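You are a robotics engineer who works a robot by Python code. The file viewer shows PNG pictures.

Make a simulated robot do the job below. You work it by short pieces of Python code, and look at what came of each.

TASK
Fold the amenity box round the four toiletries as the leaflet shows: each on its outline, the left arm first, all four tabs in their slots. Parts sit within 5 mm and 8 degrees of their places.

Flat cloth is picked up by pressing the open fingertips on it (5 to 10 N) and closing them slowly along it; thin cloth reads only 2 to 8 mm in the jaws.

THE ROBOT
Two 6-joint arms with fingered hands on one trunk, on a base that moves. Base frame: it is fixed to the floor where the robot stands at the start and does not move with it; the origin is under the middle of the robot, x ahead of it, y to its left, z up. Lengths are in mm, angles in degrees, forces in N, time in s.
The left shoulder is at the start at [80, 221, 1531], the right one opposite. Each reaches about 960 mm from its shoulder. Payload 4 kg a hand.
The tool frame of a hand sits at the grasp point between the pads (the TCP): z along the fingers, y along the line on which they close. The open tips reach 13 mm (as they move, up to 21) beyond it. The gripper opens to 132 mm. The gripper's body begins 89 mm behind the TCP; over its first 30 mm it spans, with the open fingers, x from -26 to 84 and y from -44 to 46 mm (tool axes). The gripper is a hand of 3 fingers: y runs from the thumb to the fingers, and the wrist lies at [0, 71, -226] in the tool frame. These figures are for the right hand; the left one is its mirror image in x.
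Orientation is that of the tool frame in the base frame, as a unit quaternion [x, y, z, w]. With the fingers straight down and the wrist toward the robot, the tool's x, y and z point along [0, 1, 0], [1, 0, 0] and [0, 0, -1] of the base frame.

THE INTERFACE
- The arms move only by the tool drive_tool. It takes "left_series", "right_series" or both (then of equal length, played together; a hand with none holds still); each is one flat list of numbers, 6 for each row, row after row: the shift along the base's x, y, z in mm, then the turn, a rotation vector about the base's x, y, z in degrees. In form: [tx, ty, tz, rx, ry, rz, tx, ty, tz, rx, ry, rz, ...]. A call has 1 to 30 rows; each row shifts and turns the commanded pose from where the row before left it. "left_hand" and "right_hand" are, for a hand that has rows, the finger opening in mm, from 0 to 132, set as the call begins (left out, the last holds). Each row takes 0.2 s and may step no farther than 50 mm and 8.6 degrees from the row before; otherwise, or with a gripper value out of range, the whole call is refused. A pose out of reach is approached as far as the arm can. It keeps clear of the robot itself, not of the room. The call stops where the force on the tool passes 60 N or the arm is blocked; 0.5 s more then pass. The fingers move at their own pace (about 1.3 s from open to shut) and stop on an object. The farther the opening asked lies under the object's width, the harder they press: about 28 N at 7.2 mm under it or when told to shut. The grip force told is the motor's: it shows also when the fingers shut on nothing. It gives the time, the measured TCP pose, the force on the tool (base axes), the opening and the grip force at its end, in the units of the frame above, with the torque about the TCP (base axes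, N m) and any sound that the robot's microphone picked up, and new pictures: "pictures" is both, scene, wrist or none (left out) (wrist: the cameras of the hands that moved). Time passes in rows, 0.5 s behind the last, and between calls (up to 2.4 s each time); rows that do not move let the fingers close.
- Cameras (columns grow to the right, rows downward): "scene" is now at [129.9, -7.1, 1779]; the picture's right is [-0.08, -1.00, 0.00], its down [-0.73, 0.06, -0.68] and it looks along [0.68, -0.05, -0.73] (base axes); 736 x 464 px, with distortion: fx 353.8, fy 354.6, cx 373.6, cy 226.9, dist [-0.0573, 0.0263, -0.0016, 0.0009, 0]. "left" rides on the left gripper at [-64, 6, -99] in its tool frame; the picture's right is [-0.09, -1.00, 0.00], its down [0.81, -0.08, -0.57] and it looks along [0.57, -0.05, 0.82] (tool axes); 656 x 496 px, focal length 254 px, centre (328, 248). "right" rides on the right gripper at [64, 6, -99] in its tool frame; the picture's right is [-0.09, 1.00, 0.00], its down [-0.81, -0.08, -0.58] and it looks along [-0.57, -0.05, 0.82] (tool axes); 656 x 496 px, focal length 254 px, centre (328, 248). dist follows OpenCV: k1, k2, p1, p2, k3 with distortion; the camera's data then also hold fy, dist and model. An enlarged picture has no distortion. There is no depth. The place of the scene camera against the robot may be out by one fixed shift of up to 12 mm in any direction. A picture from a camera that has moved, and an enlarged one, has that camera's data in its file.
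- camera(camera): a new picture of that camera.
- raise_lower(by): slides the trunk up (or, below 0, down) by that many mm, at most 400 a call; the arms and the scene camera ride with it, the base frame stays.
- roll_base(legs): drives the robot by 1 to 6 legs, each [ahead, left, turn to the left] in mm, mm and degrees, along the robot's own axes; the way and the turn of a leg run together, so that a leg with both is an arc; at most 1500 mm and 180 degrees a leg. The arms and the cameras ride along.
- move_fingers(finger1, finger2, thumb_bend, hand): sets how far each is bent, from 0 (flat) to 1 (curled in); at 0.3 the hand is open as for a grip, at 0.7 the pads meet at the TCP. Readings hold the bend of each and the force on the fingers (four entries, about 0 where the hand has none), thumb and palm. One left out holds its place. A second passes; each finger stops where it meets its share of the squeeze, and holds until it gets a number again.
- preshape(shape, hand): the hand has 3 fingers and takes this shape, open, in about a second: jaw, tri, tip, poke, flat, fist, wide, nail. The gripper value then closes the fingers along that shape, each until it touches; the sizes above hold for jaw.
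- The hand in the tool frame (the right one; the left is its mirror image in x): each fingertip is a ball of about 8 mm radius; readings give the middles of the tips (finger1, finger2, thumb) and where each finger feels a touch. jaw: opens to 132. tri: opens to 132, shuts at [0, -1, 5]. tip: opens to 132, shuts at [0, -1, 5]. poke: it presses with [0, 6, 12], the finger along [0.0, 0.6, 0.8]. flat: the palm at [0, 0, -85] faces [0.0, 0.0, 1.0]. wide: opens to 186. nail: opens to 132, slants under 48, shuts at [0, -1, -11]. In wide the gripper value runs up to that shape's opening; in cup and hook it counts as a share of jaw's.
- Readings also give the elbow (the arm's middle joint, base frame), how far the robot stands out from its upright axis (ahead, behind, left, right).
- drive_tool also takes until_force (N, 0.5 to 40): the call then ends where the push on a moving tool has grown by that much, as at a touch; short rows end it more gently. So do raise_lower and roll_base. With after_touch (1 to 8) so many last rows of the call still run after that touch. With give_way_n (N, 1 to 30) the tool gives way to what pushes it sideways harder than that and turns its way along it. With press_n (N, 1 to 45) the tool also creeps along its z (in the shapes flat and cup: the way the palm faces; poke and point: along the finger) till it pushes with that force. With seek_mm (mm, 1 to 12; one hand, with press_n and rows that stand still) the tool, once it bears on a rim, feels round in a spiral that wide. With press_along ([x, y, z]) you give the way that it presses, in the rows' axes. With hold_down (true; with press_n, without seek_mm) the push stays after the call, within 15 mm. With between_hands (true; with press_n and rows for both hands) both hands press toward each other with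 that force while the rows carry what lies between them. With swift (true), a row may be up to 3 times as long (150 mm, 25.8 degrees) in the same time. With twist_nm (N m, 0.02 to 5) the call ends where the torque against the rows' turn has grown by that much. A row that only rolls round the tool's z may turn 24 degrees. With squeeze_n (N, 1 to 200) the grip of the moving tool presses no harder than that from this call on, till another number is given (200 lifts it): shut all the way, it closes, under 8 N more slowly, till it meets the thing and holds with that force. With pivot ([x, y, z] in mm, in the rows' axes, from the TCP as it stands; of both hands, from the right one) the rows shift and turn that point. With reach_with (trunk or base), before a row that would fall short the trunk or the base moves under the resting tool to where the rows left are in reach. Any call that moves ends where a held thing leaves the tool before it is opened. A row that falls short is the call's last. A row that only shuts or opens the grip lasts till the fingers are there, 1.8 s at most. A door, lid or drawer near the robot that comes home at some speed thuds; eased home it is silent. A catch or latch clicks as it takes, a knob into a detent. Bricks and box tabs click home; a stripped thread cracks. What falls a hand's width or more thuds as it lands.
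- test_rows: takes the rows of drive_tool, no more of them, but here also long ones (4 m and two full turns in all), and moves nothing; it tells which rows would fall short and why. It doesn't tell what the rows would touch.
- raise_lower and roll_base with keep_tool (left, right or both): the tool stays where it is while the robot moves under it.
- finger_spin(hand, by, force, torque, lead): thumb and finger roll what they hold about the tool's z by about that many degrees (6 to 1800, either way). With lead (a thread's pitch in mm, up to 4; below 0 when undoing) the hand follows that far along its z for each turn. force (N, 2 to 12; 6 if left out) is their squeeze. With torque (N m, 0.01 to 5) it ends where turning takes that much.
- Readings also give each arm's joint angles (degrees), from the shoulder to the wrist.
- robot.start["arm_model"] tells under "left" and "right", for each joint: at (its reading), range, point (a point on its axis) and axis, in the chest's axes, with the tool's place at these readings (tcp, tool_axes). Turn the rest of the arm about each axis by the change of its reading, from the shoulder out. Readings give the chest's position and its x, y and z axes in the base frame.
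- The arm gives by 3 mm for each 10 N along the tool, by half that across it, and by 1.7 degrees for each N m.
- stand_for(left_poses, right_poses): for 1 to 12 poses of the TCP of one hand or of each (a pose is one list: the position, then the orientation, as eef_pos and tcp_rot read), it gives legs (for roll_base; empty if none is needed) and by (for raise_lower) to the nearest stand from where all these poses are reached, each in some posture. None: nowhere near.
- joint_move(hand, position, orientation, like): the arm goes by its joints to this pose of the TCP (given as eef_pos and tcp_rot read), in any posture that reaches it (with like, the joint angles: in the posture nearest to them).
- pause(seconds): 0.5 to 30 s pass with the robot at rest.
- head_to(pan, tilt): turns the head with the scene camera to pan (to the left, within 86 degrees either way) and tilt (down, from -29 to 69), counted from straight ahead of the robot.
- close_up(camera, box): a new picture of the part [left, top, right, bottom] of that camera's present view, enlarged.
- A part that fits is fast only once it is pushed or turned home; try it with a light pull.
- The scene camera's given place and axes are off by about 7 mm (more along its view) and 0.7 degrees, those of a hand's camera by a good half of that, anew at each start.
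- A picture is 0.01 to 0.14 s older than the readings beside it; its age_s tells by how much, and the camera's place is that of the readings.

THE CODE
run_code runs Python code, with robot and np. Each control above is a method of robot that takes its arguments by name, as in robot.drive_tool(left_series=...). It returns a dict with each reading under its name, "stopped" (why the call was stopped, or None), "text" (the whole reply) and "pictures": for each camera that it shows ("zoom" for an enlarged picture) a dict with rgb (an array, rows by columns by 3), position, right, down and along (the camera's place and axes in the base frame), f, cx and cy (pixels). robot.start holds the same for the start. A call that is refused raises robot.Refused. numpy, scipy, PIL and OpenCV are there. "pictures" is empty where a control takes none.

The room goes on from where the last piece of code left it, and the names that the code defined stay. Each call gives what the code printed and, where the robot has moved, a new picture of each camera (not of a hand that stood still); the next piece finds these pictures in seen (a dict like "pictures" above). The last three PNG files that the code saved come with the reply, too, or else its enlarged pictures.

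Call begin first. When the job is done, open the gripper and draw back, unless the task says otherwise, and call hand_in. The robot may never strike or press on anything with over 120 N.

Request:
begin()

```text
The code runs in /workdir/runs/start0.
clock: 0.0
left_eef_pos: [728.2, 220.0, 1000.6]
left_tcp_rot: [0.685, 0.685, 0.175, 0.174]
left_force: [0.6, -1.1, 0.0]
left_ft_torque: [0.01, 0.0, -0.02]
left_finger_gap: 131.8
left_grasp_force: 0.2
left_shape: jaw
left_bend: [0.3, 0.3, 0.3]
left_finger forces: [0.1, 0.1, 0.1, 0.1, 0.1, 0.1]
left_fingertips: [[-12.5, 73.8, 5.7], [11.8, 73.9, 4.6], [0.1, -74.6, 4.9]]
left_joint angles: [0.0, 36.6, 0.0, 56.7, 0.0, -104.6, 0.0]
left_elbow: [335.1, 219.4, 1251.8]
right_eef_pos: [643.9, -226.2, 965.2]
right_tcp_rot: [0.707, 0.707, -0.001, -0.001]
right_force: [-0.4, -0.2, 0.9]
right_ft_torque: [0.01, -0.01, -0.01]
right_finger_gap: 132.3
right_grasp_force: 0.1
right_shape: jaw
right_bend: [0.3, 0.3, 0.3]
right_finger forces: [0.0, 0.1, 0.0, 0.1, 0.0, 0.0]
right_fingertips: [[12.1, 74.0, 5.4], [-11.4, 74.3, 5.0], [-0.8, -74.9, 4.3]]
right_joint angles: [0.4, 48.8, 0.0, 27.4, -0.3, -116.0, -0.4]
right_elbow: [385.5, -226.4, 1311.5]
trunk travel left (down, up): [-783.0, 57.0]
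robot x, y, heading: [2.2, -2.6, 0.0]
stands out: [807.0, 290.0, 292.0, 293.0]
chest position: [5.5, -0.9, 1532.5]
chest axes: [[1.0, 0.0, -0.0038], [0.0, 1.0, 0.0], [0.0038, 0.0, 1.0]]
head pan, tilt: [-4.3, 47.0]
at 0 s; pictures: scene, right, left
```

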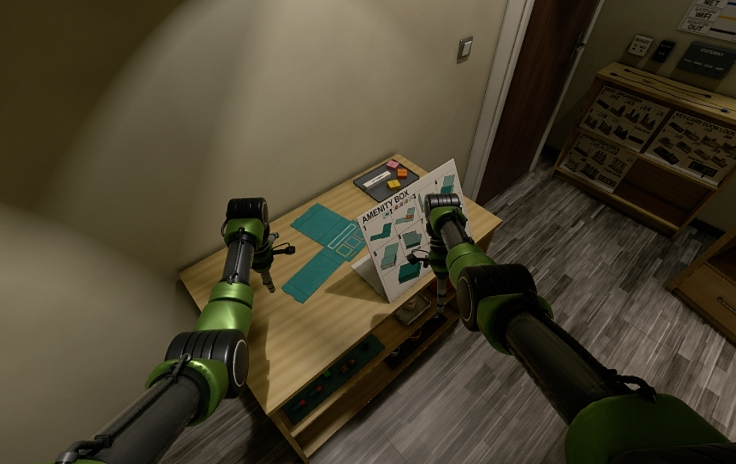

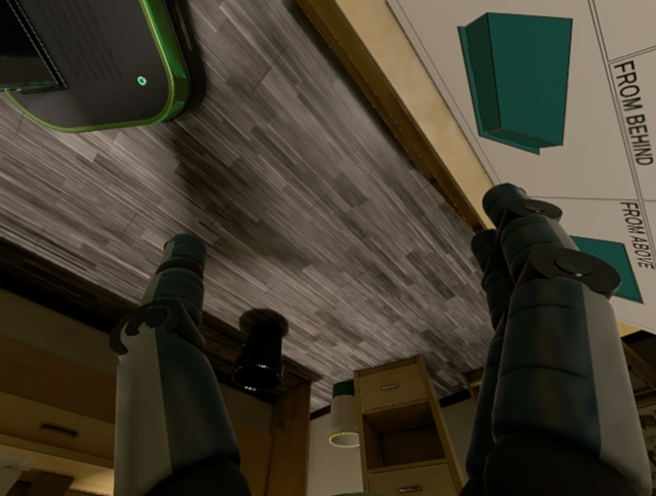

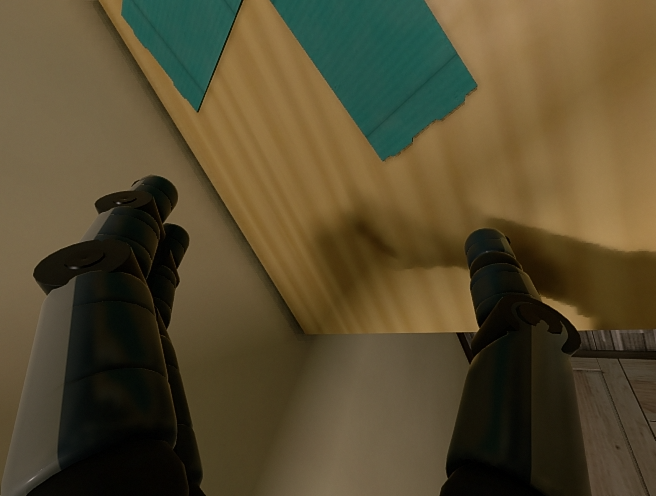

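```python
from PIL import Image
import json
print(robot.start.keys())
print(robot.start['arm_model'])
for k,v in robot.start['pictures'].items():
    print(k,{a:b for a,b in v.items() if a!='rgb'})
r=robot.close_up(camera='scene',box=[340,150,480,310])
Image.fromarray(r['pictures']['zoom']['rgb']).save('a.png')
print({a:b for a,b in r['pictures']['zoom'].items() if a!='rgb'})
r=robot.close_up(camera='scene',box=[270,190,390,310])
Image.fromarray(r['pictures']['zoom']['rgb']).save('b.png')
r=robot.close_up(camera='scene',box=[345,145,435,215])
Image.fromarray(r['pictures']['zoom']['rgb']).save('c.png')
```

```text
dict_keys(['stopped', 'text', 'clock', 'left_eef_pos', 'left_tcp_rot', 'left_force', 'left_ft_torque', 'left_finger_gap', 'left_grasp_force', 'left_shape', 'left_bend', 'left_finger forces', 'left_fingertips', 'left_joint angles', 'left_elbow', 'right_eef_pos', 'right_tcp_rot', 'right_force', 'right_ft_torque', 'right_finger_gap', 'right_grasp_force', 'right_shape', 'right_bend', 'right_finger forces', 'right_fingertips', 'right_joint angles', 'right_elbow', 'trunk travel left (down, up)', 'robot x, y, heading', 'stands out', 'chest position', 'chest axes', 'head pan, tilt', 'pictures', 'arm_model'])
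{'left': {'at': [0.0, 36.63, 0.0, 56.73, -0.01, -104.56, -0.04], 'range': [[-107.0, 107.0], [-66.0, 124.0], [0.0, 0.0], [2.0, 147.0], [-164.0, 164.0], [-115.0, 115.0], [-172.0, 172.0]], 'point': [[73.8, 220.9, 104.0], [74.2, 220.9, 0.4], [141.6, 220.8, -89.6], [329.4, 220.8, -276.9], [441.0, 220.8, -308.0], [673.1, 220.8, -293.4], [659.8, 220.8, -362.2]], 'axis': [[-0.0038, 0.0, 1.0], [-0.0001, -1.0, 0.0], [0.0, 0.0, 0.0], [-0.0001, -1.0, 0.0], [-0.9981, 0.0001, -0.0624], [-0.0001, -1.0, -0.0002], [0.1904, -0.0002, 0.9817]], 'slides': [False, False, False, False, False, False, False], 'tcp': [720.7, 220.8, -525.0], 'tool_axes': [[0.0007, 1.0, 0.0001], [0.8744, -0.0007, 0.4851], [0.4851, -0.0003, -0.8744]]}, 'right': {'at': [0.4, 48.77, 0.0, 27.4, -0.28, -116.04, -0.43], 'range': [[-107.0, 107.0], [-66.0, 124.0], [0.0, 0.0], [2.0, 147.0], [-164.0, 164.0], [-115.0, 115.0], [-172.0, 172.0]], 'point': [[73.8, -220.8, 104.0], [74.2, -220.8, 0.4], [159.1, -221.4, -73.4], [382.0, -222.9, -217.0], [479.4, -223.6, -279.7], [705.5, -225.2, -334.4], [660.8, -225.2, -388.3]], 'axis': [[0.0038, 0.0, -1.0], [-0.0069, -1.0, 0.0], [0.0, 0.0, 0.0], [-0.0069, -1.0, 0.0], [0.9719, -0.0067, -0.2354], [-0.0058, -1.0, 0.0048], [-0.6381, 0.0, -0.7699]], 'slides': [False, False, False, False, False, False, False], 'tcp': [636.1, -225.2, -560.5], 'tool_axes': [[0.0, 1.0, 0.0], [1.0, 0.0, 0.0061], [0.0061, 0.0, -1.0]]}}
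scene {'position': array([ 129.9,   -7.1, 1779. ]), 'right': array([-7.540e-02, -9.972e-01,  3.000e-04]), 'down': array([-0.7314,  0.0551, -0.6797]), 'along': array([ 0.6777, -0.0514, -0.7335]), 'f': 353.8, 'cx': 373.6, 'cy': 226.9, 'fy': 354.6, 'dist': array([-0.0573,  0.0263, -0.0016,  0.0009,  0.    ]), 'model': 'radial', 'age_s': 0.029}
right {'position': array([ 649.6, -161.2, 1064.6]), 'right': array([ 0.9958, -0.0916, -0.0027]), 'down': array([-0.0733, -0.8147,  0.5753]), 'along': array([-0.055 , -0.5726, -0.8179]), 'f': 253.5, 'cx': 328.0, 'cy': 248.0, 'age_s': 0.043}
left {'position': array([ 686.6,  156. , 1091.6]), 'right': array([-0.8743, -0.0908, -0.4769]), 'down': array([-0.3399,  0.8159,  0.4676]), 'along': array([ 0.3467,  0.571 , -0.7442]), 'f': 253.5, 'cx': 328.0, 'cy': 248.0, 'age_s': 0.045}
{'position': array([ 129.9,   -7.1, 1779. ]), 'right': array([-7.540e-02, -9.972e-01,  3.000e-04]), 'down': array([-0.7314,  0.0551, -0.6797]), 'along': array([ 0.6777, -0.0514, -0.7335]), 'f': 1013.9, 'cx': 262.7, 'cy': 220.9, 'age_s': 0.029}
at 0 s; pictures: a.png, b.png, c.png
```

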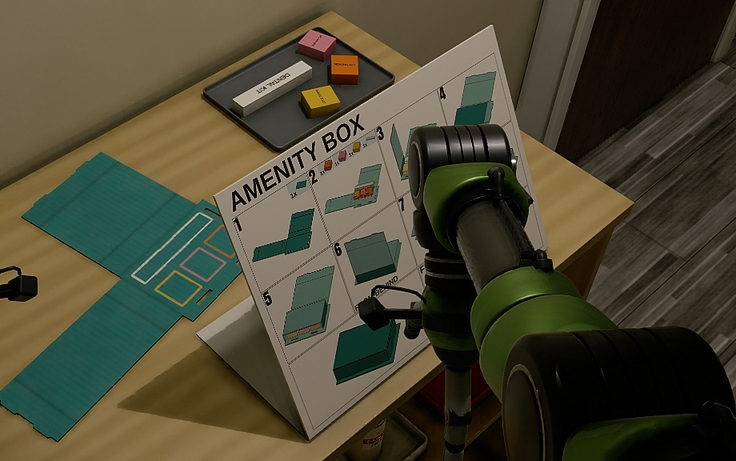

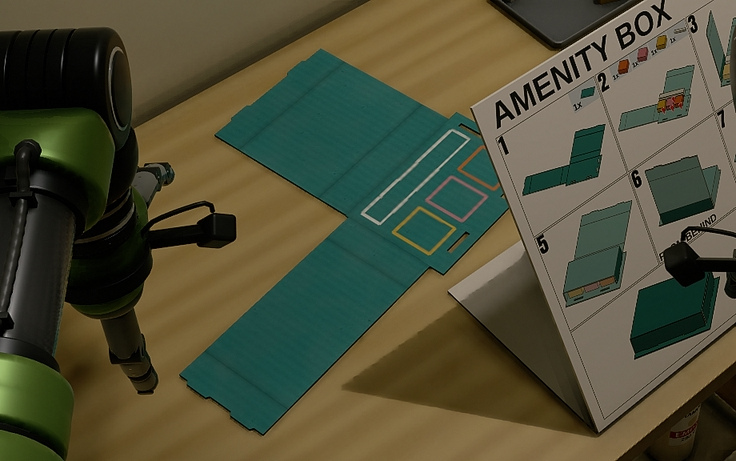

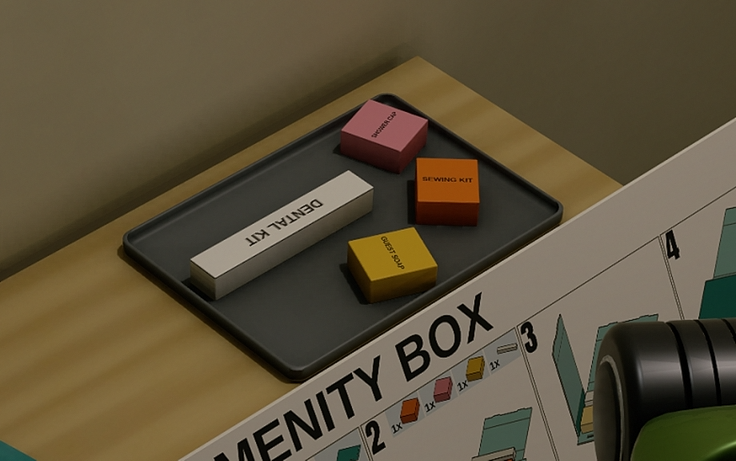

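```python
import cv2
from scipy.spatial.transform import Rotation as R
np.set_printoptions(precision=1,suppress=True,linewidth=160)
def ray(p,u,v):
    f=p['f'];fy=p.get('fy',f)
    if 'dist' in p and p['dist'] is not None:
        K=np.array([[f,0,p['cx']],[0,fy,p['cy']],[0,0,1.]])
        x,y=cv2.undistortPoints(np.array([[[u,v]]],float),K,np.array(p['dist'],float))[0,0]
    else:
        x,y=(u-p['cx'])/f,(v-p['cy'])/fy
    d=np.array(p['right'])*x+np.array(p['down'])*y+np.array(p['along'])
    return np.array(p['position'],float),d/np.linalg.norm(d)
def onz(p,u,v,z):
    o,d=ray(p,u,v); return o+d*(z-o[2])/d[2]
def tri(*obs):
    A=np.zeros((3,3));b=np.zeros(3);L=[]
    for p,u,v in obs:
        o,d=ray(p,u,v);M=np.eye(3)-np.outer(d,d);A+=M;b+=M@o;L.append((o,M))
    X=np.linalg.solve(A,b)
    return X,[float(np.round(np.linalg.norm(M@(X-o)),1)) for o,M in L]
def proj(p,X):
    X=np.atleast_2d(np.array(X,float))-np.array(p['position'])
    c=np.stack([X@np.array(p['right']),X@np.array(p['down']),X@np.array(p['along'])],1)
    f=p['f'];fy=p.get('fy',f)
    K=np.array([[f,0,p['cx']],[0,fy,p['cy']],[0,0,1.]])
    d=np.array(p['dist'],float) if 'dist' in p else np.zeros(5)
    return cv2.projectPoints(c,np.zeros(3),np.zeros(3),K,d)[0][:,0]
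S0=robot.start['pictures']['scene'];L0=robot.start['pictures']['left']
print(tri((S0,281.5,289),(L0,384,160)))
print(tri((S0,304,303),(L0,477,87)))
print(tri((S0,290.5,225),(L0,198,112)))
print(tri((S0,178,273),(L0,304,334)))
```

```text
(array([754.9, 228.9, 838.8]), [5.8, 5.8])
(array([694.9, 157.7, 849.6]), [1.9, 1.9])
(array([1058.1,  230.4,  808.2]), [6.3, 6.3])
(array([850.2, 593.4, 818.9]), [4.5, 4.5])
at 0 s; pictures: none, as the robot has not moved
```

```python
for n,(u,v) in dict(tBL=(178,273),tFL=(269,415),tFR=(502,221),tBR=(396,152),armtipB=(281.5,289),armtipF=(304,303),backL=(290.5,225),backR=(317,203),leafFL=(389,303),leafBL=(350,265),trayL=(353,182),trayF=(380,202),trayR=(420,176),trayB=(396,160)).items():
    print(n,onz(S0,u,v,830))
Image.fromarray(S0['rgb']).resize((1472,928),Image.LANCZOS).save('a.png')
```

```text
tBL [847.4 588.9 830. ]
tFL [391.6 233.8 830. ]
tFR [1000.2 -554.4  830. ]
tBR [1461.9 -210.3  830. ]
armtipB [761.9 237.2 830. ]
armtipF [706.2 163.1 830. ]
backL [1039.1  231.3  830. ]
backR [1149.9  137.4  830. ]
leafFL [687.4 -96.7 830. ]
leafBL [840.5  17.8 830. ]
trayL [1265.6   -7.5  830. ]
trayF [1136.9 -108.5  830. ]
trayR [1283.5 -291.1  830. ]
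trayB [1401.9 -203.1  830. ]
at 0 s; pictures: a.png
```

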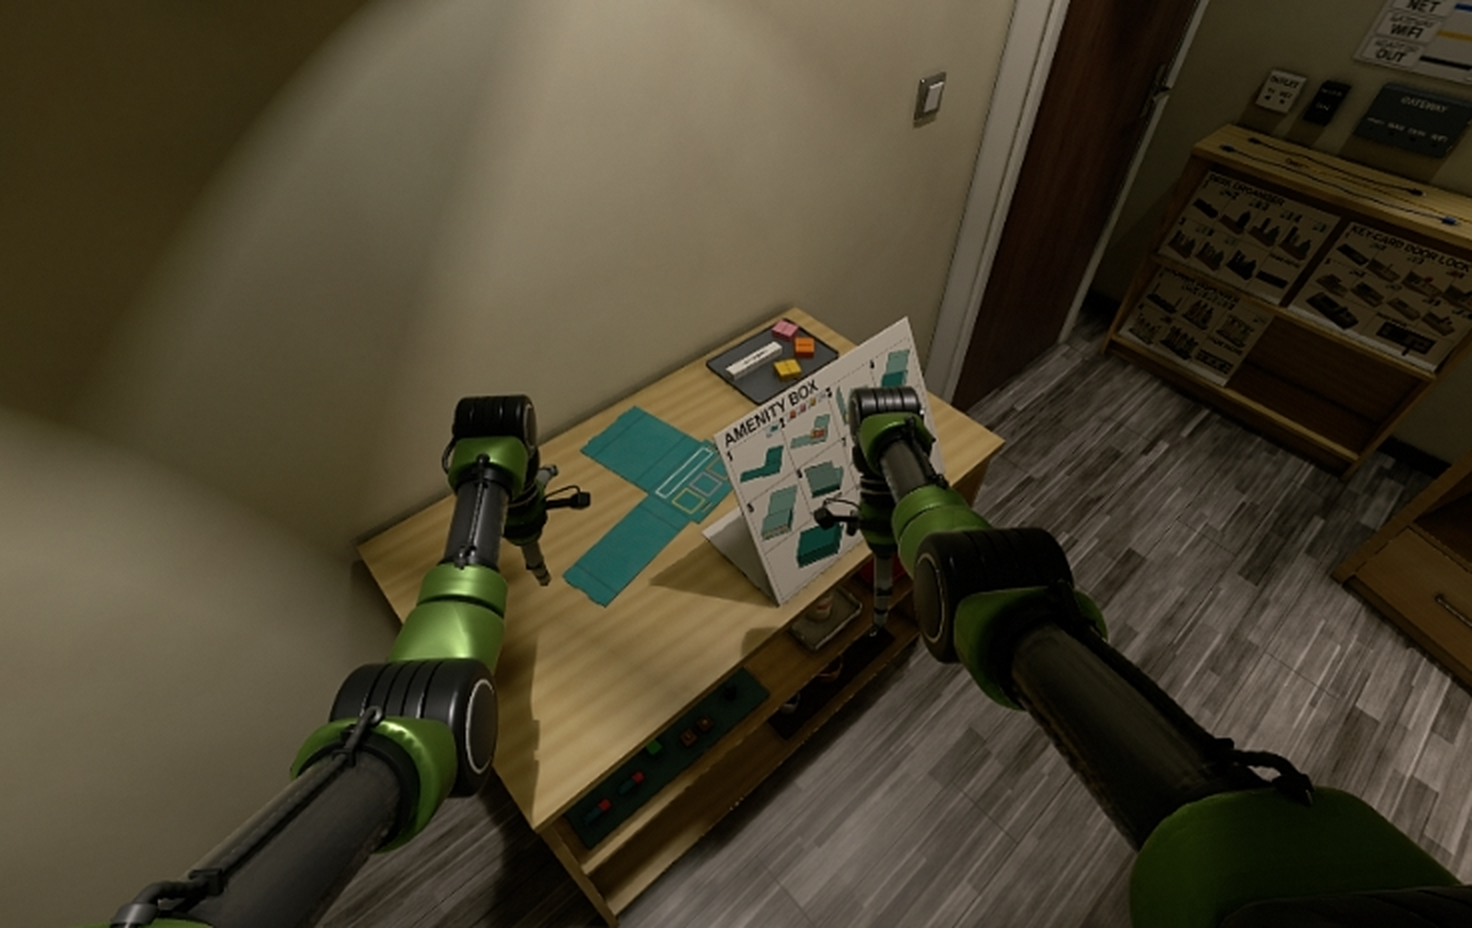

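```python
st=robot.start
def upd(r):
    global st
    if 'left_eef_pos' in r: st=r
    return r
def brief(r,hands=('left','right')):
    s='stopped=%s t=%s'%(r.get('stopped'),r.get('clock'))
    for h in hands:
        if h+'_eef_pos' in r:
            s+='\n %s pos %s rot %s F %s gap %s grip %s'%(h,r[h+'_eef_pos'],r[h+'_tcp_rot'],r[h+'_force'],r[h+'_finger_gap'],r[h+'_grasp_force'])
    print(s)
rows=[-30,-30,5,0,0,0]*6
print(robot.test_rows(right_series=rows)['text'])
r=upd(robot.drive_tool(right_series=rows));brief(r)
def zoom(cam,box,name):
    r=robot.close_up(camera=cam,box=[int(b) for b in box]);p=r['pictures']['zoom']
    Image.fromarray(p['rgb']).save(name);return p
z1=zoom('scene',[350,150,480,310],'a.png')
z2=zoom('scene',[355,190,425,260],'b.png')
z3=zoom('scene',[405,160,475,240],'c.png')
```

```text
right hand would fall short: row 1, 2, 3, 4, 5, 6 (row 1: joint 5 at its end (1 is at the shoulder); short by 41.0 mm and 0.0 degrees; no clear posture reaches the last pose from here; it does with the base 450.0 mm ahead and 0.0 to the left; with reach_with the robot looks for a place from which the rows are in reach)
right fingertips at the last pose, as now bent (base frame): [[535.0, -393.0, 992.0], [535.0, -417.0, 992.0], [386.0, -405.0, 993.0]]
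stopped=None t=0.9
 left pos [728.1, 220.1, 1000.4] rot [0.685, 0.685, 0.174, 0.175] F [-0.4, -0.2, -0.1] gap 131.8 grip 0.1
 right pos [642.3, -227.9, 964.9] rot [0.707, 0.707, -0.001, -0.001] F [0.2, 0.8, -0.4] gap 132.3 grip 0.2
at 1 s; pictures: scene, a.png, b.png, c.png
```

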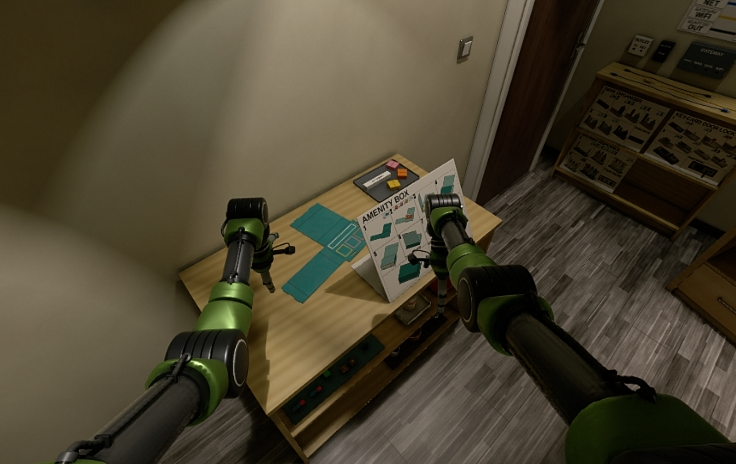

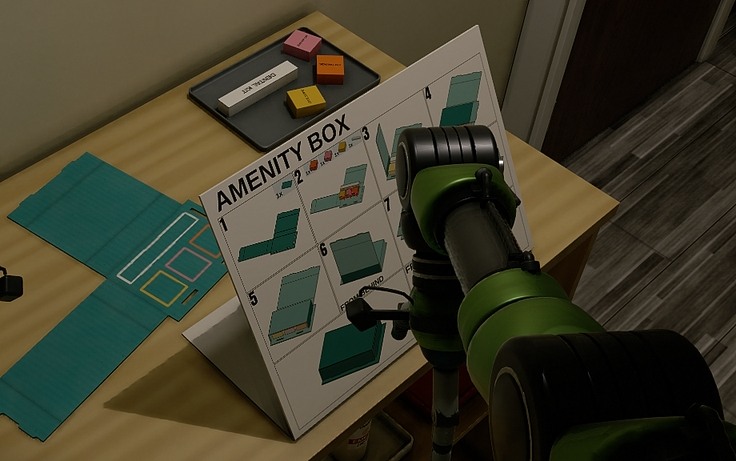

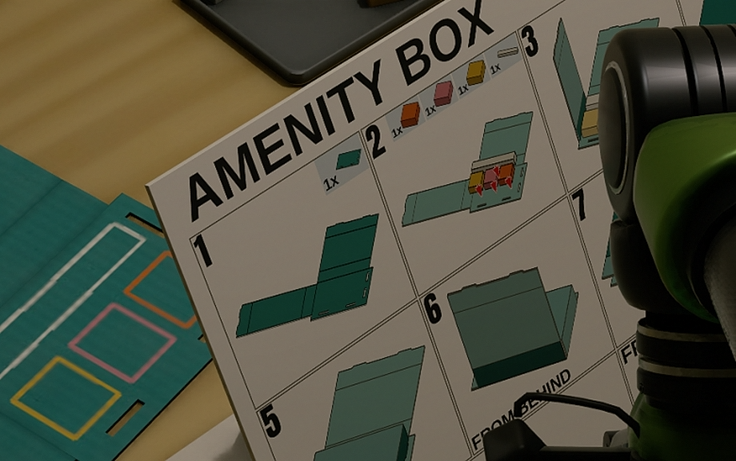

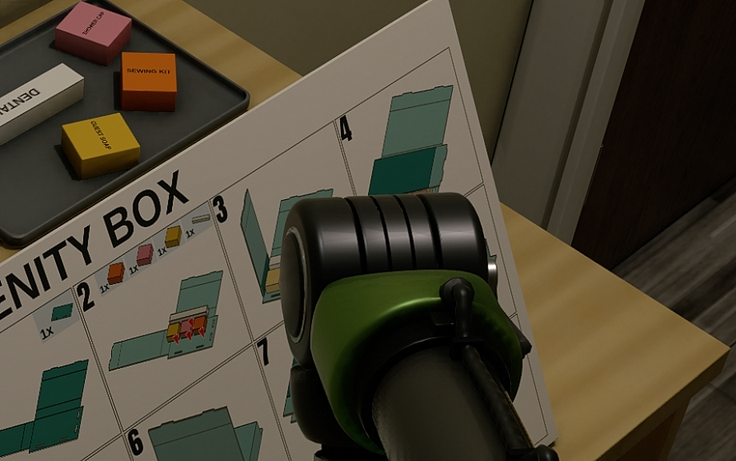

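```python
from scipy.optimize import least_squares
AM=robot.start['arm_model']
def fk_chest(h,q,links=False):
    m=AM[h];T=np.eye(4);pts=[]
    for i in range(7):
        a=np.array(m['axis'][i],float);p=np.array(m['point'][i],float)
        pts.append(T[:3,:3]@p+T[:3,3])
        n=np.linalg.norm(a)
        if n<1e-6: continue
        Rm=R.from_rotvec(a/n*np.radians(q[i]-m['at'][i])).as_matrix()
        Ti=np.eye(4);Ti[:3,:3]=Rm;Ti[:3,3]=p-Rm@p
        T=T@Ti
    P=T[:3,:3]@np.array(m['tcp'])+T[:3,3]
    Rt=T[:3,:3]@np.array(m['tool_axes']).T
    return (P,Rt,np.array(pts)) if links else (P,Rt)
def chest(s=None):
    s=s or st
    return np.array(s['chest position'],float),np.array(s['chest axes'],float).T
def fk(h,q,ch=None):
    c,C=ch or chest();P,Rt,pts=fk_chest(h,q,True)
    return c+C@P,C@Rt,c+pts@C.T
def ik(h,P,Rt,q0,ch=None,margin=0):
    ch=ch or chest();idx=[0,1,3,4,5,6]
    rg=np.array(AM[h]['range'],float)[idx];lo=rg[:,0]+margin;hi=rg[:,1]-margin
    def full(x):
        q=np.zeros(7);q[idx]=x;return q
    def res(x):
        p,r_,_=fk(h,full(x),ch)
        return np.r_[p-P,R.from_matrix(r_@Rt.T).as_rotvec()*300]
    x0=np.clip(np.array(q0,float)[idx],lo+1e-3,hi-1e-3)
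    s=least_squares(res,x0,bounds=(lo,hi),max_nfev=60)
    return full(s.x),np.linalg.norm(s.fun)
for h in ('left','right'):
    print(h,fk(h,st[h+'_joint angles'])[0],st[h+'_eef_pos'],st[h+'_joint angles'])
    for q in ([0,0,0,2,0,0,0],[0,0,0,90,0,0,0],[0,45,0,45,0,-45,0],[30,45,0,45,0,-45,0]):
        P,Rt,pts=fk(h,q);print(q,P,np.round(Rt[:,2],2).tolist(),np.round(Rt[:,1],2).tolist(),pts[[3,5]].round().tolist())
print(r['text'])
```

```text
left [ 724.1  219.8 1004.6] [728.1, 220.1, 1000.4] [0.0, 36.7, 0.0, 56.6, 0.0, -104.6, -0.1]
[0, 0, 0, 2, 0, 0, 0] [190.1 220.  599.6] [0.67, -0.0, -0.74] [0.74, -0.0, 0.67] [[118.0, 220.0, 1158.0], [92.0, 220.0, 815.0]]
[0, 0, 0, 90, 0, 0, 0] [ 677.9  219.9 1210.6] [0.77, -0.0, 0.64] [-0.64, 0.0, 0.77] [[118.0, 220.0, 1158.0], [460.0, 220.0, 1120.0]]
[0, 45, 0, 45, 0, -45, 0] [ 932.2  219.9 1166.3] [1.0, -0.0, -0.09] [0.09, -0.0, 1.0] [[372.0, 220.0, 1294.0], [714.0, 220.0, 1256.0]]
[30, 45, 0, 45, 0, -45, 0] [ 818.1  646.2 1166.3] [0.86, 0.5, -0.09] [0.08, 0.04, 1.0] [[333.0, 366.0, 1294.0], [629.0, 537.0, 1256.0]]
right [ 638.6 -227.3  968.9] [642.3, -227.9, 964.9] [0.5, 48.5, 0.0, 27.8, -0.4, -116.2, -0.6]
[0, 0, 0, 2, 0, 0, 0] [ 190.1 -221.8  599.5] [0.67, 0.0, -0.74] [0.74, 0.0, 0.67] [[118.0, -222.0, 1158.0], [92.0, -222.0, 815.0]]
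[0, 0, 0, 90, 0, 0, 0] [ 678.1 -221.7 1210.6] [0.77, 0.0, 0.64] [-0.64, 0.0, 0.77] [[118.0, -222.0, 1158.0], [460.0, -222.0, 1120.0]]
[0, 45, 0, 45, 0, -45, 0] [ 932.4 -221.7 1166.2] [1.0, 0.0, -0.09] [0.09, 0.0, 1.0] [[372.0, -222.0, 1294.0], [714.0, -222.0, 1256.0]]
[30, 45, 0, 45, 0, -45, 0] [ 818.1 -648.  1166.2] [0.86, -0.5, -0.09] [0.08, -0.04, 1.0] [[333.0, -368.0, 1294.0], [629.0, -539.0, 1256.0]]
clock: 0.9
left_eef_pos: [728.1, 220.1, 1000.4]
left_tcp_rot: [0.685, 0.685, 0.174, 0.175]
left_force: [-0.4, -0.2, -0.1]
left_ft_torque: [-0.01, -0.01, 0.03]
left_finger_gap: 131.8
left_grasp_force: 0.1
left_shape: jaw
left_bend: [0.3, 0.3, 0.3]
left_finger forces: [0.1, 0.0, 0.1, 0.0, 0.1, 0.0]
left_fingertips: [[-12.5, 73.8, 5.7], [11.8, 73.9, 4.6], [0.1, -74.6, 4.9]]
left_joint angles: [0.0, 36.7, 0.0, 56.6, 0.0, -104.6, -0.1]
left_elbow: [335.1, 219.4, 1251.8]
right_eef_pos: [642.3, -227.9, 964.9]
right_tcp_rot: [0.707, 0.707, -0.001, -0.001]
right_force: [0.2, 0.8, -0.4]
right_ft_torque: [0.01, 0.0, 0.01]
right_finger_gap: 132.3
right_grasp_force: 0.2
right_shape: jaw
right_bend: [0.3, 0.3, 0.3]
right_finger forces: [0.1, 0.1, 0.1, 0.1, 0.1, 0.0]
right_fingertips: [[12.1, 74.0, 5.4], [-11.4, 74.3, 5.0], [-0.8, -74.9, 4.3]]
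right_joint angles: [0.5, 48.5, 0.0, 27.8, -0.4, -116.2, -0.6]
right_elbow: [389.5, -224.7, 1312.0]
right hand out of reach, approached as far as the arm can: row 1 (row 1: joint 5 at its end (1 is at the shoulder); short by 39.0 mm and 0.0 degrees)
right joints allow a turn about the tool's z of: [170.0, -170.0]
trunk travel left (down, up): [-783.0, 57.0]
robot x, y, heading: [2.2, -2.6, 0.0]
stands out: [807.0, 290.0, 293.0, 293.0]
chest position: [5.5, -0.9, 1532.5]
chest axes: [[1.0, 0.0, -0.0038], [0.0, 1.0, 0.0], [0.0038, 0.0, 1.0]]
head pan, tilt: [-4.3, 47.0]
at 1 s; pictures: none, as the robot has not moved
```

```python
def pose(h,s=None):
    s=s or st
    return np.array(s[h+'_eef_pos'],float),R.from_quat(s[h+'_tcp_rot']).as_matrix()
def rows_from(P0,R0,wps,step=40,astep=7.5):
    rows=[]
    for P1,R1 in wps:
        P1=np.array(P1,float)
        rv=R.from_matrix(R1@R0.T).as_rotvec(degrees=True)
        n=int(max(1,np.ceil(np.linalg.norm(P1-P0)/step),np.ceil(np.linalg.norm(rv)/astep)))
        for i in range(n): rows.append(np.r_[(P1-P0)/n,rv/n])
        P0,R0=P1,R1
    return rows
def flat(rows): return [float(x) for x in np.array(rows).ravel()]
P0,R0=pose('right');sh=np.array([80,-221,0.])
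wps=[]
for a in range(4,33,4):
    Rz=R.from_euler('z',-a,degrees=True).as_matrix()
    Rt=R.from_euler('y',-a*0.5,degrees=True).as_matrix()
    wps.append((sh+Rz@(P0-sh),Rz@Rt@R0))
rows=rows_from(P0,R0,wps,step=48)
t=robot.test_rows(right_series=flat(rows));print(t['text'])
if 'fall short' not in t['text'] or 'no row' in t['text']:
    r=upd(robot.drive_tool(right_series=flat(rows)));brief(r)
z1=zoom('scene',[350,150,480,310],'a.png')
z2=zoom('scene',[385,205,455,275],'b.png')
z3=zoom('scene',[405,160,475,240],'c.png')
```

```text
right hand would fall short: row 1, 2, 3, 4, 5, 6, 7, 8 (row 1: joint 5 at its end (1 is at the shoulder); short by 30.0 mm and 3.0 degrees; the last pose is in reach with the trunk moved by 50.0 mm; with reach_with the robot looks for a place from which the rows are in reach)
right fingertips at the last pose, as now bent (base frame): [[616.0, -553.0, 983.0], [604.0, -573.0, 983.0], [488.0, -487.0, 943.0]]
at 1 s; pictures: scene, a.png, b.png, c.png
```

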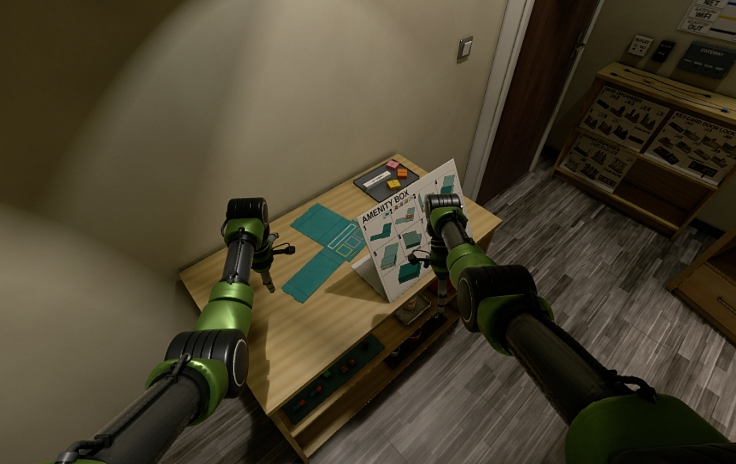

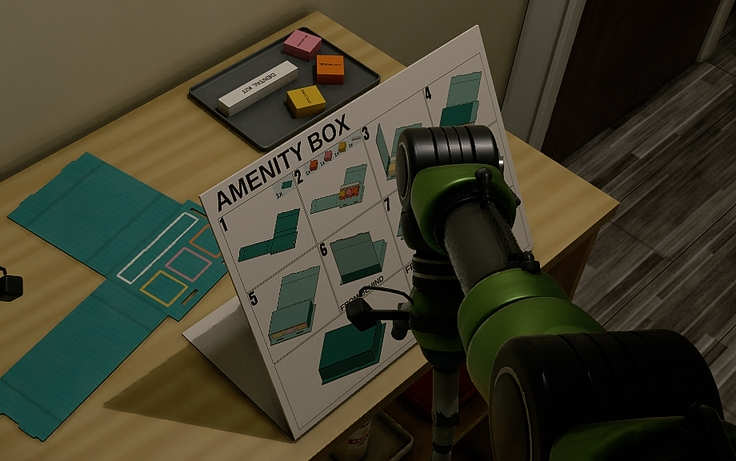

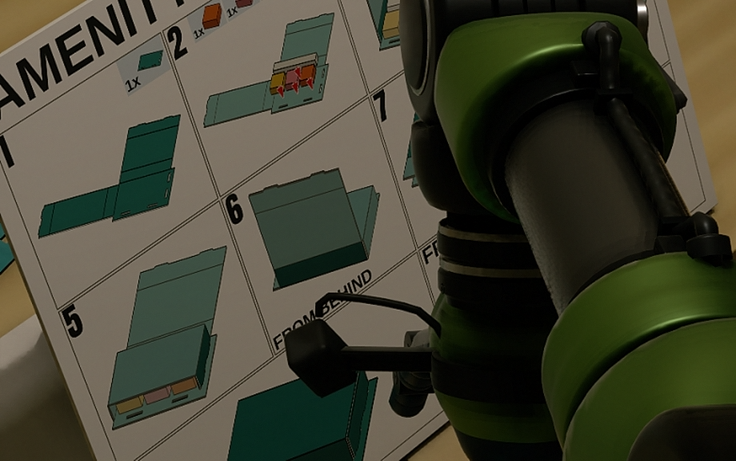

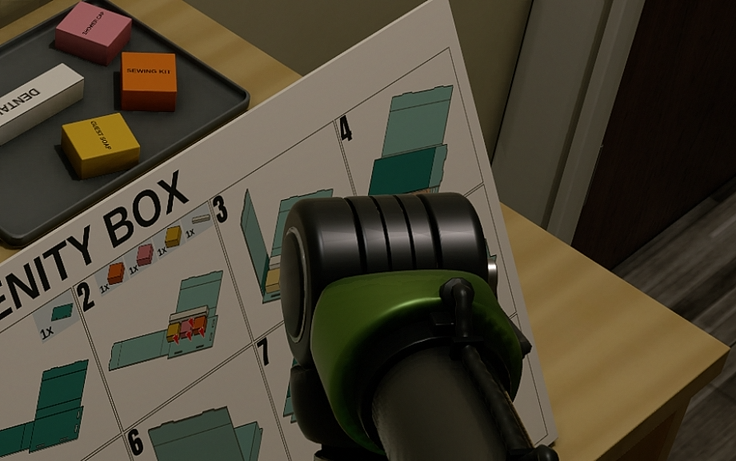

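```python
def jwps(h,qs,n=None):
    q0=np.array(st[h+'_joint angles'],float);P0,R0=pose(h)
    p0,r0,_=fk(h,q0);off=P0-p0
    wps=[]
    for q1 in qs:
        q1=np.array(q1,float);m=n or 2
        while True:
            w=[fk(h,q0+(q1-q0)*i/m)[:2] for i in range(m+1)]
            d=max(np.linalg.norm(w[i+1][0]-w[i][0]) for i in range(m))
            a=max(np.degrees(R.from_matrix(w[i+1][1]@w[i][1].T).magnitude()) for i in range(m))
            if d<42 and a<7.5: break
            m+=1
        wps+=[(p+off,r_) for p,r_ in w[1:]];q0=q1
    return wps
P0,R0=pose('right')
wps=jwps('right',[[8,40,0,36,0,-108,0],[35,35,0,50,0,-100,0]])
for p,_ in wps: print(p)
rows=rows_from(P0,R0,wps,step=48,astep=8.4)
t=robot.test_rows(right_series=flat(rows));print(t)
```

```text
[ 640.5 -252.   946.5]
[ 637.1 -275.9  929.1]
[ 632.1 -299.4  912.9]
[ 634.6 -333.2  915. ]
[ 634.8 -367.5  917.6]
[ 632.7 -402.1  920.5]
[ 628.3 -437.   923.9]
[ 621.6 -471.9  927.6]
[ 612.5 -506.6  931.7]
[ 601.  -541.   936.3]
[ 587.  -575.   941.2]
{'stopped': None, 'text': 'every row is in reach\nright fingertips at the last pose, as now bent (base frame): [[646.0, -604.0, 971.0], [632.0, -624.0, 971.0], [528.0, -537.0, 908.0]]', 'every row is in reach': '', 'right fingertips at the last pose, as now bent (base frame)': [[646.0, -604.0, 971.0], [632.0, -624.0, 971.0], [528.0, -537.0, 908.0]], 'pictures': {}}
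at 1 s; pictures: scene
```

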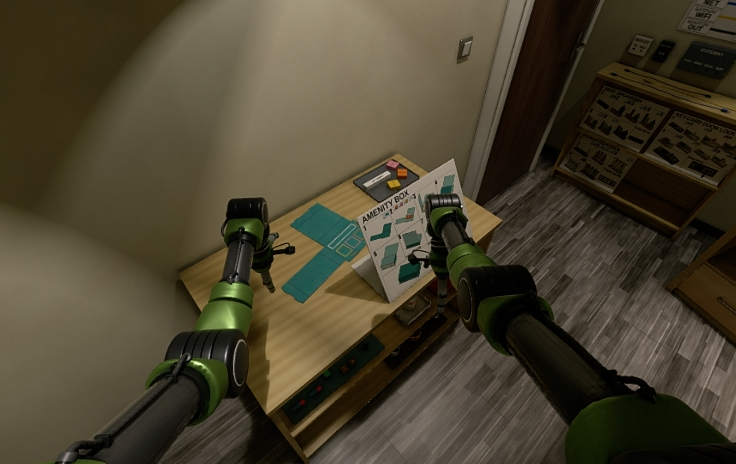

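```python
r=upd(robot.drive_tool(right_series=flat(rows)));brief(r)
z1=zoom('scene',[350,150,480,310],'a.png')
z2=zoom('scene',[385,215,455,290],'b.png')
z3=zoom('scene',[405,165,475,235],'c.png')
```

```text
stopped=None t=3.8
 left pos [729.1, 220.1, 1000.8] rot [0.685, 0.685, 0.175, 0.174] F [0.3, 0.4, 0.6] gap 131.8 grip 0.0
 right pos [583.4, -575.5, 941.2] rot [0.865, 0.454, 0.1, 0.189] F [0.2, 0.9, -0.3] gap 132.3 grip 0.1
at 4 s; pictures: scene, right, a.png, b.png, c.png
```

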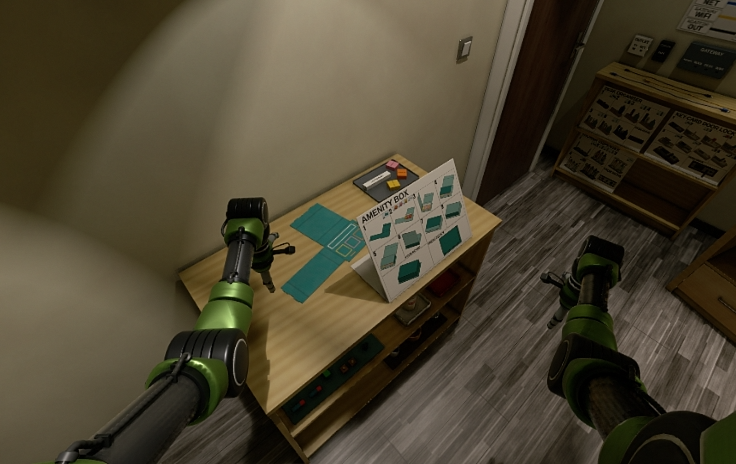

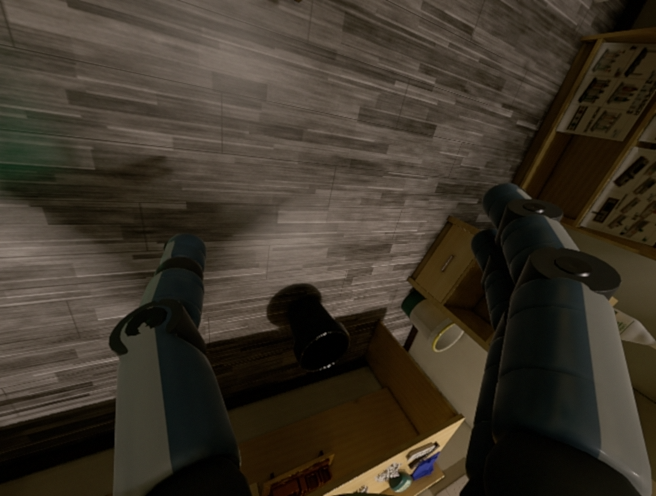

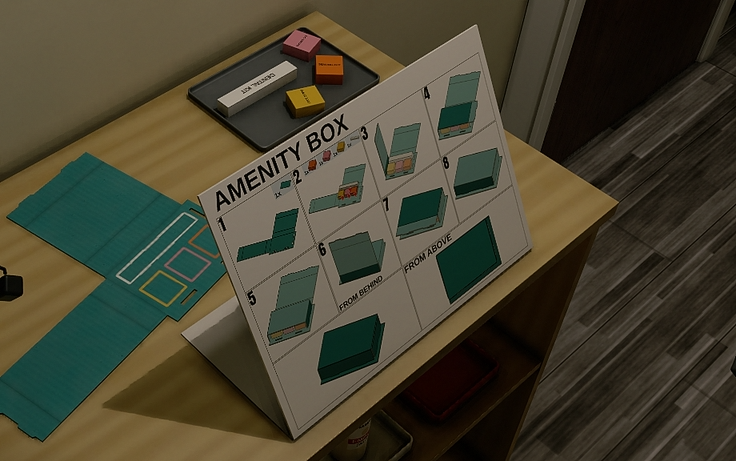

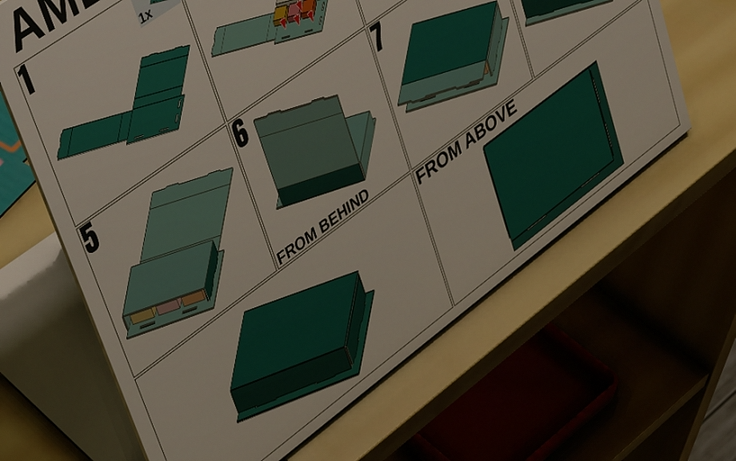

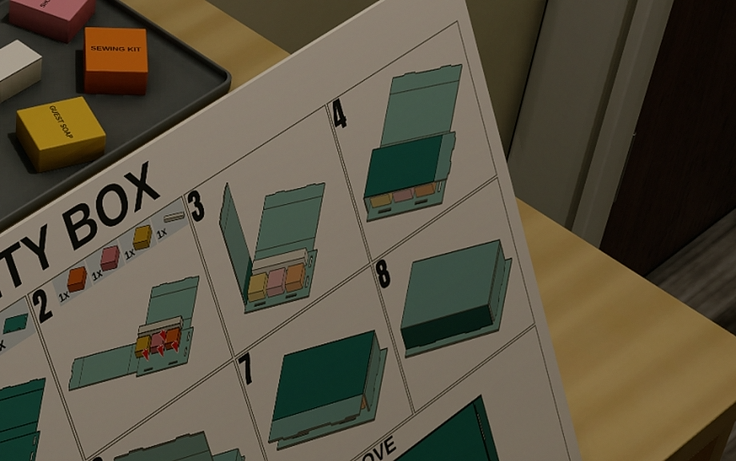

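```python
def zoomget(cam,box):
    return robot.close_up(camera=cam,box=[int(b) for b in box])['pictures']['zoom']
# rectify leaflet from several zooms
zs=[zoomget('scene',b) for b in ([355,200,425,245],[400,165,470,215],[365,235,435,300],[410,195,480,260])]
S=seen['scene']
FL=onz(z1,294,440,830);FR=onz(z1,532,249,830)
print(FL,FR,np.linalg.norm(FL-FR))
ex=(FR-FL)/np.linalg.norm(FR-FL);ey=np.cross([0,0,1],ex)
# top-left corner lies in the plane through FL normal to ex
def onplane(p,u,v,X0,n):
    o,d=ray(p,u,v);return o+d*((X0-o)@n)/(d@n)
TL=onplane(z1,197,196,FL,ex);TR=onplane(z1,478,25,FR,ex)
print(TL,TR,(TL-FL)@ey,(TR-FR)@ey)
def warp(p,O,a,b,W,H,s):
    uu,vv=np.meshgrid(np.arange(int(W*s))/s,np.arange(int(H*s))/s)
    X=O+uu[...,None]*a+vv[...,None]*b
    Xc=X.reshape(-1,3)-np.array(p['position'])
    x=Xc@np.array(p['right']);y=Xc@np.array(p['down']);z=Xc@np.array(p['along'])
    z=np.where(z>1,z,np.nan);x=x/z;y=y/z
    if 'dist' in p:
        k1,k2,p1,p2,k3=p['dist'];r2=x*x+y*y;k=1+k1*r2+k2*r2**2+k3*r2**3
        x,y=x*k+2*p1*x*y+p2*(r2+2*x*x),y*k+p1*(r2+2*y*y)+2*p2*x*y
    mu=np.nan_to_num(p['f']*x+p['cx'],nan=-9).reshape(uu.shape).astype(np.float32);mv=np.nan_to_num(p.get('fy',p['f'])*y+p['cy'],nan=-9).reshape(uu.shape).astype(np.float32)
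    return cv2.remap(p['rgb'],mu,mv,cv2.INTER_CUBIC),(mu>1)&(mv>1)&(mu<p['rgb'].shape[1]-2)&(mv<p['rgb'].shape[0]-2)
b=(FL-TL);H=np.linalg.norm(b);b/=H;W=np.linalg.norm(FR-FL)
img,_=warp(z1,TL,ex,b,W,H,3.6)
for z in zs:
    w,m=warp(z,TL,ex,b,W,H,3.6);img[m]=w[m]
img=np.clip(img*1.7,0,255).astype(np.uint8)
Image.fromarray(img).save('a.png')
```

```text
[686.2 -99.1 830. ] [ 932.3 -423.   830. ] 406.7707464353856
[ 802.7  -10.6 1089.4] [1045.2 -337.2 1091.6] 146.31915344582353 141.75248526708992
at 4 s; pictures: a.png
```

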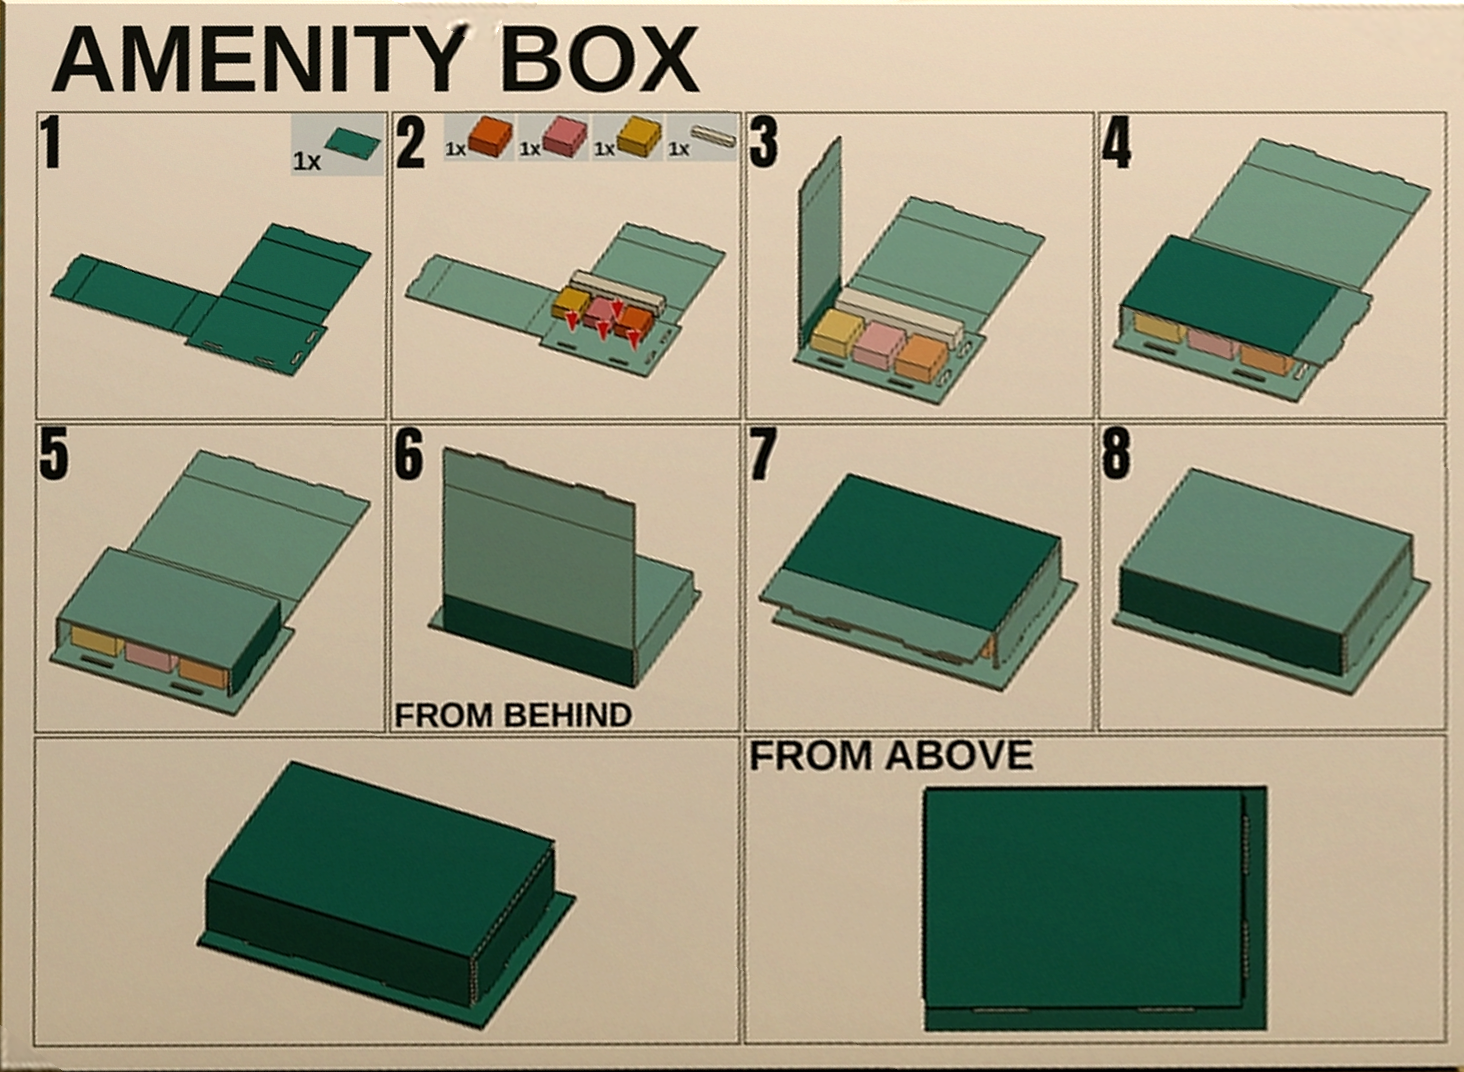

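```python
a=robot.head_to(pan=70,tilt=55)['pictures']['scene']
b=robot.head_to(pan=-70,tilt=55)['pictures']['scene']
Image.fromarray(np.clip(np.vstack([a['rgb'],b['rgb']])*1.5,0,255).astype(np.uint8)).save('a.png')
r=upd(robot.head_to(pan=0,tilt=52))
zoom('left',[350,50,500,170],'b.png')
zoom('left',[110,0,270,120],'c.png')
```

```text
at 10 s; pictures: scene, a.png, b.png, c.png
```

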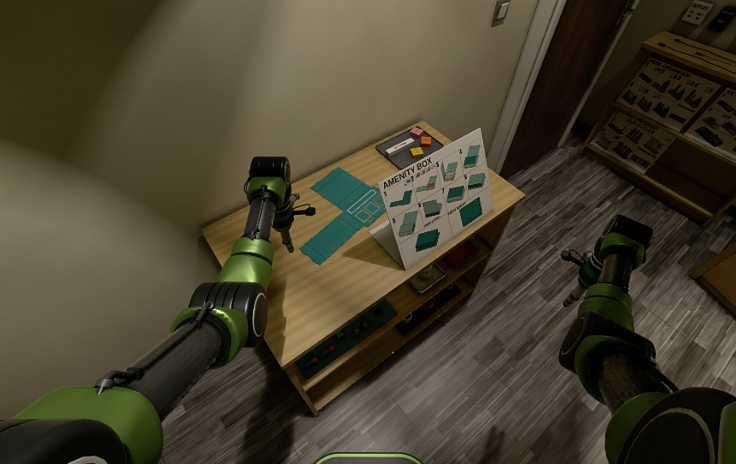

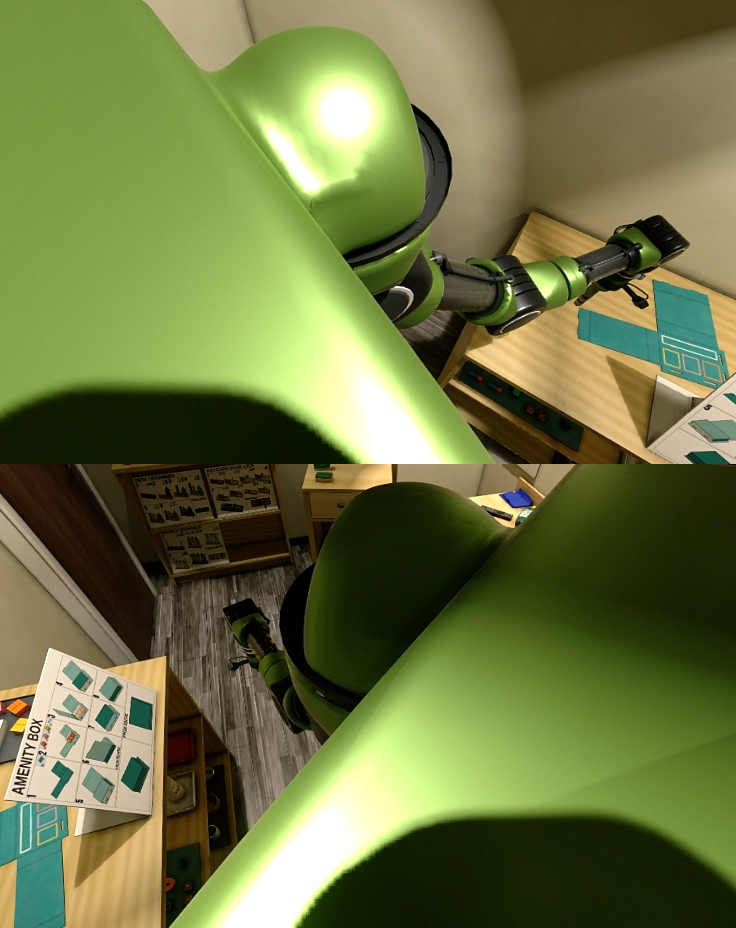

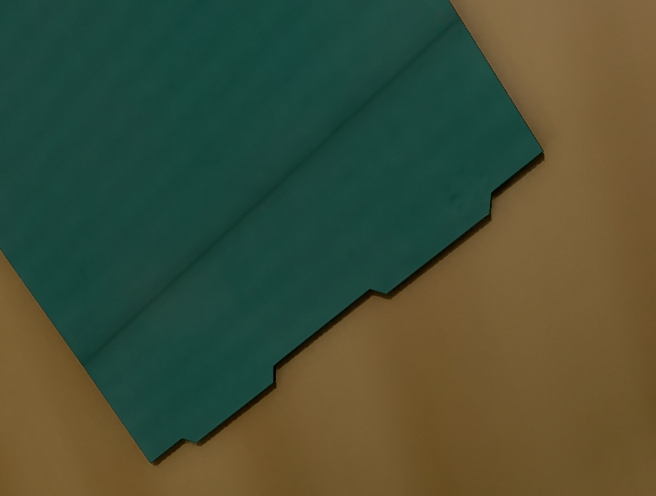

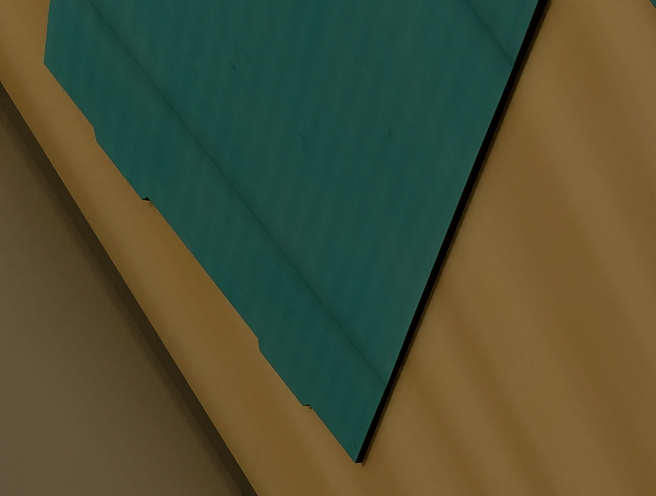

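```python
TO=np.array([392,234,0.]);ang=np.radians(37.5)
ey=np.array([np.cos(ang),np.sin(ang),0]);ex=np.array([np.sin(ang),-np.cos(ang),0]);ez=np.array([0,0,1.])
TM=np.stack([ex,ey,ez],1)
def T(X): return (np.array(X,float)-TO)@TM
def B(u): return TO+np.array(u,float)@TM.T
print(T(onz(L0,470,358,0)),T(onz(L0,463,337,0)),T(onz(L0,465,380,0)))
for p in (a,):
    print('corner',T(onz(p,527,209,830)), T(onz(p,420,345,0)),T(onz(p,440,322,0)))
print('right side',T(onz(b,155,588-464,0)),T(onz(b,175,585-464,0)),T(onz(b,290,570-464,0)))
print(T([0,0,0]))
c=robot.head_to(pan=50,tilt=25)['pictures']['scene']
d=robot.head_to(pan=-45,tilt=60)['pictures']['scene']
Image.fromarray(np.clip(np.vstack([c['rgb'],d['rgb']])*1.5,0,255).astype(np.uint8)).save('a.png')
```

```text
[-934.   593.6    0. ] [-788.8  583.5    0. ] [-1105.1   670.      0. ]
corner [-31.7 537.1 830. ] [-166.1  206.9    0. ] [-134.9  366.3    0. ]
right side [2663.7  513.4    0. ] [2651.5  361.2    0. ] [2553.7 -537.6    0. ]
[ -53.  -453.4    0. ]
at 14 s; pictures: scene, a.png
```

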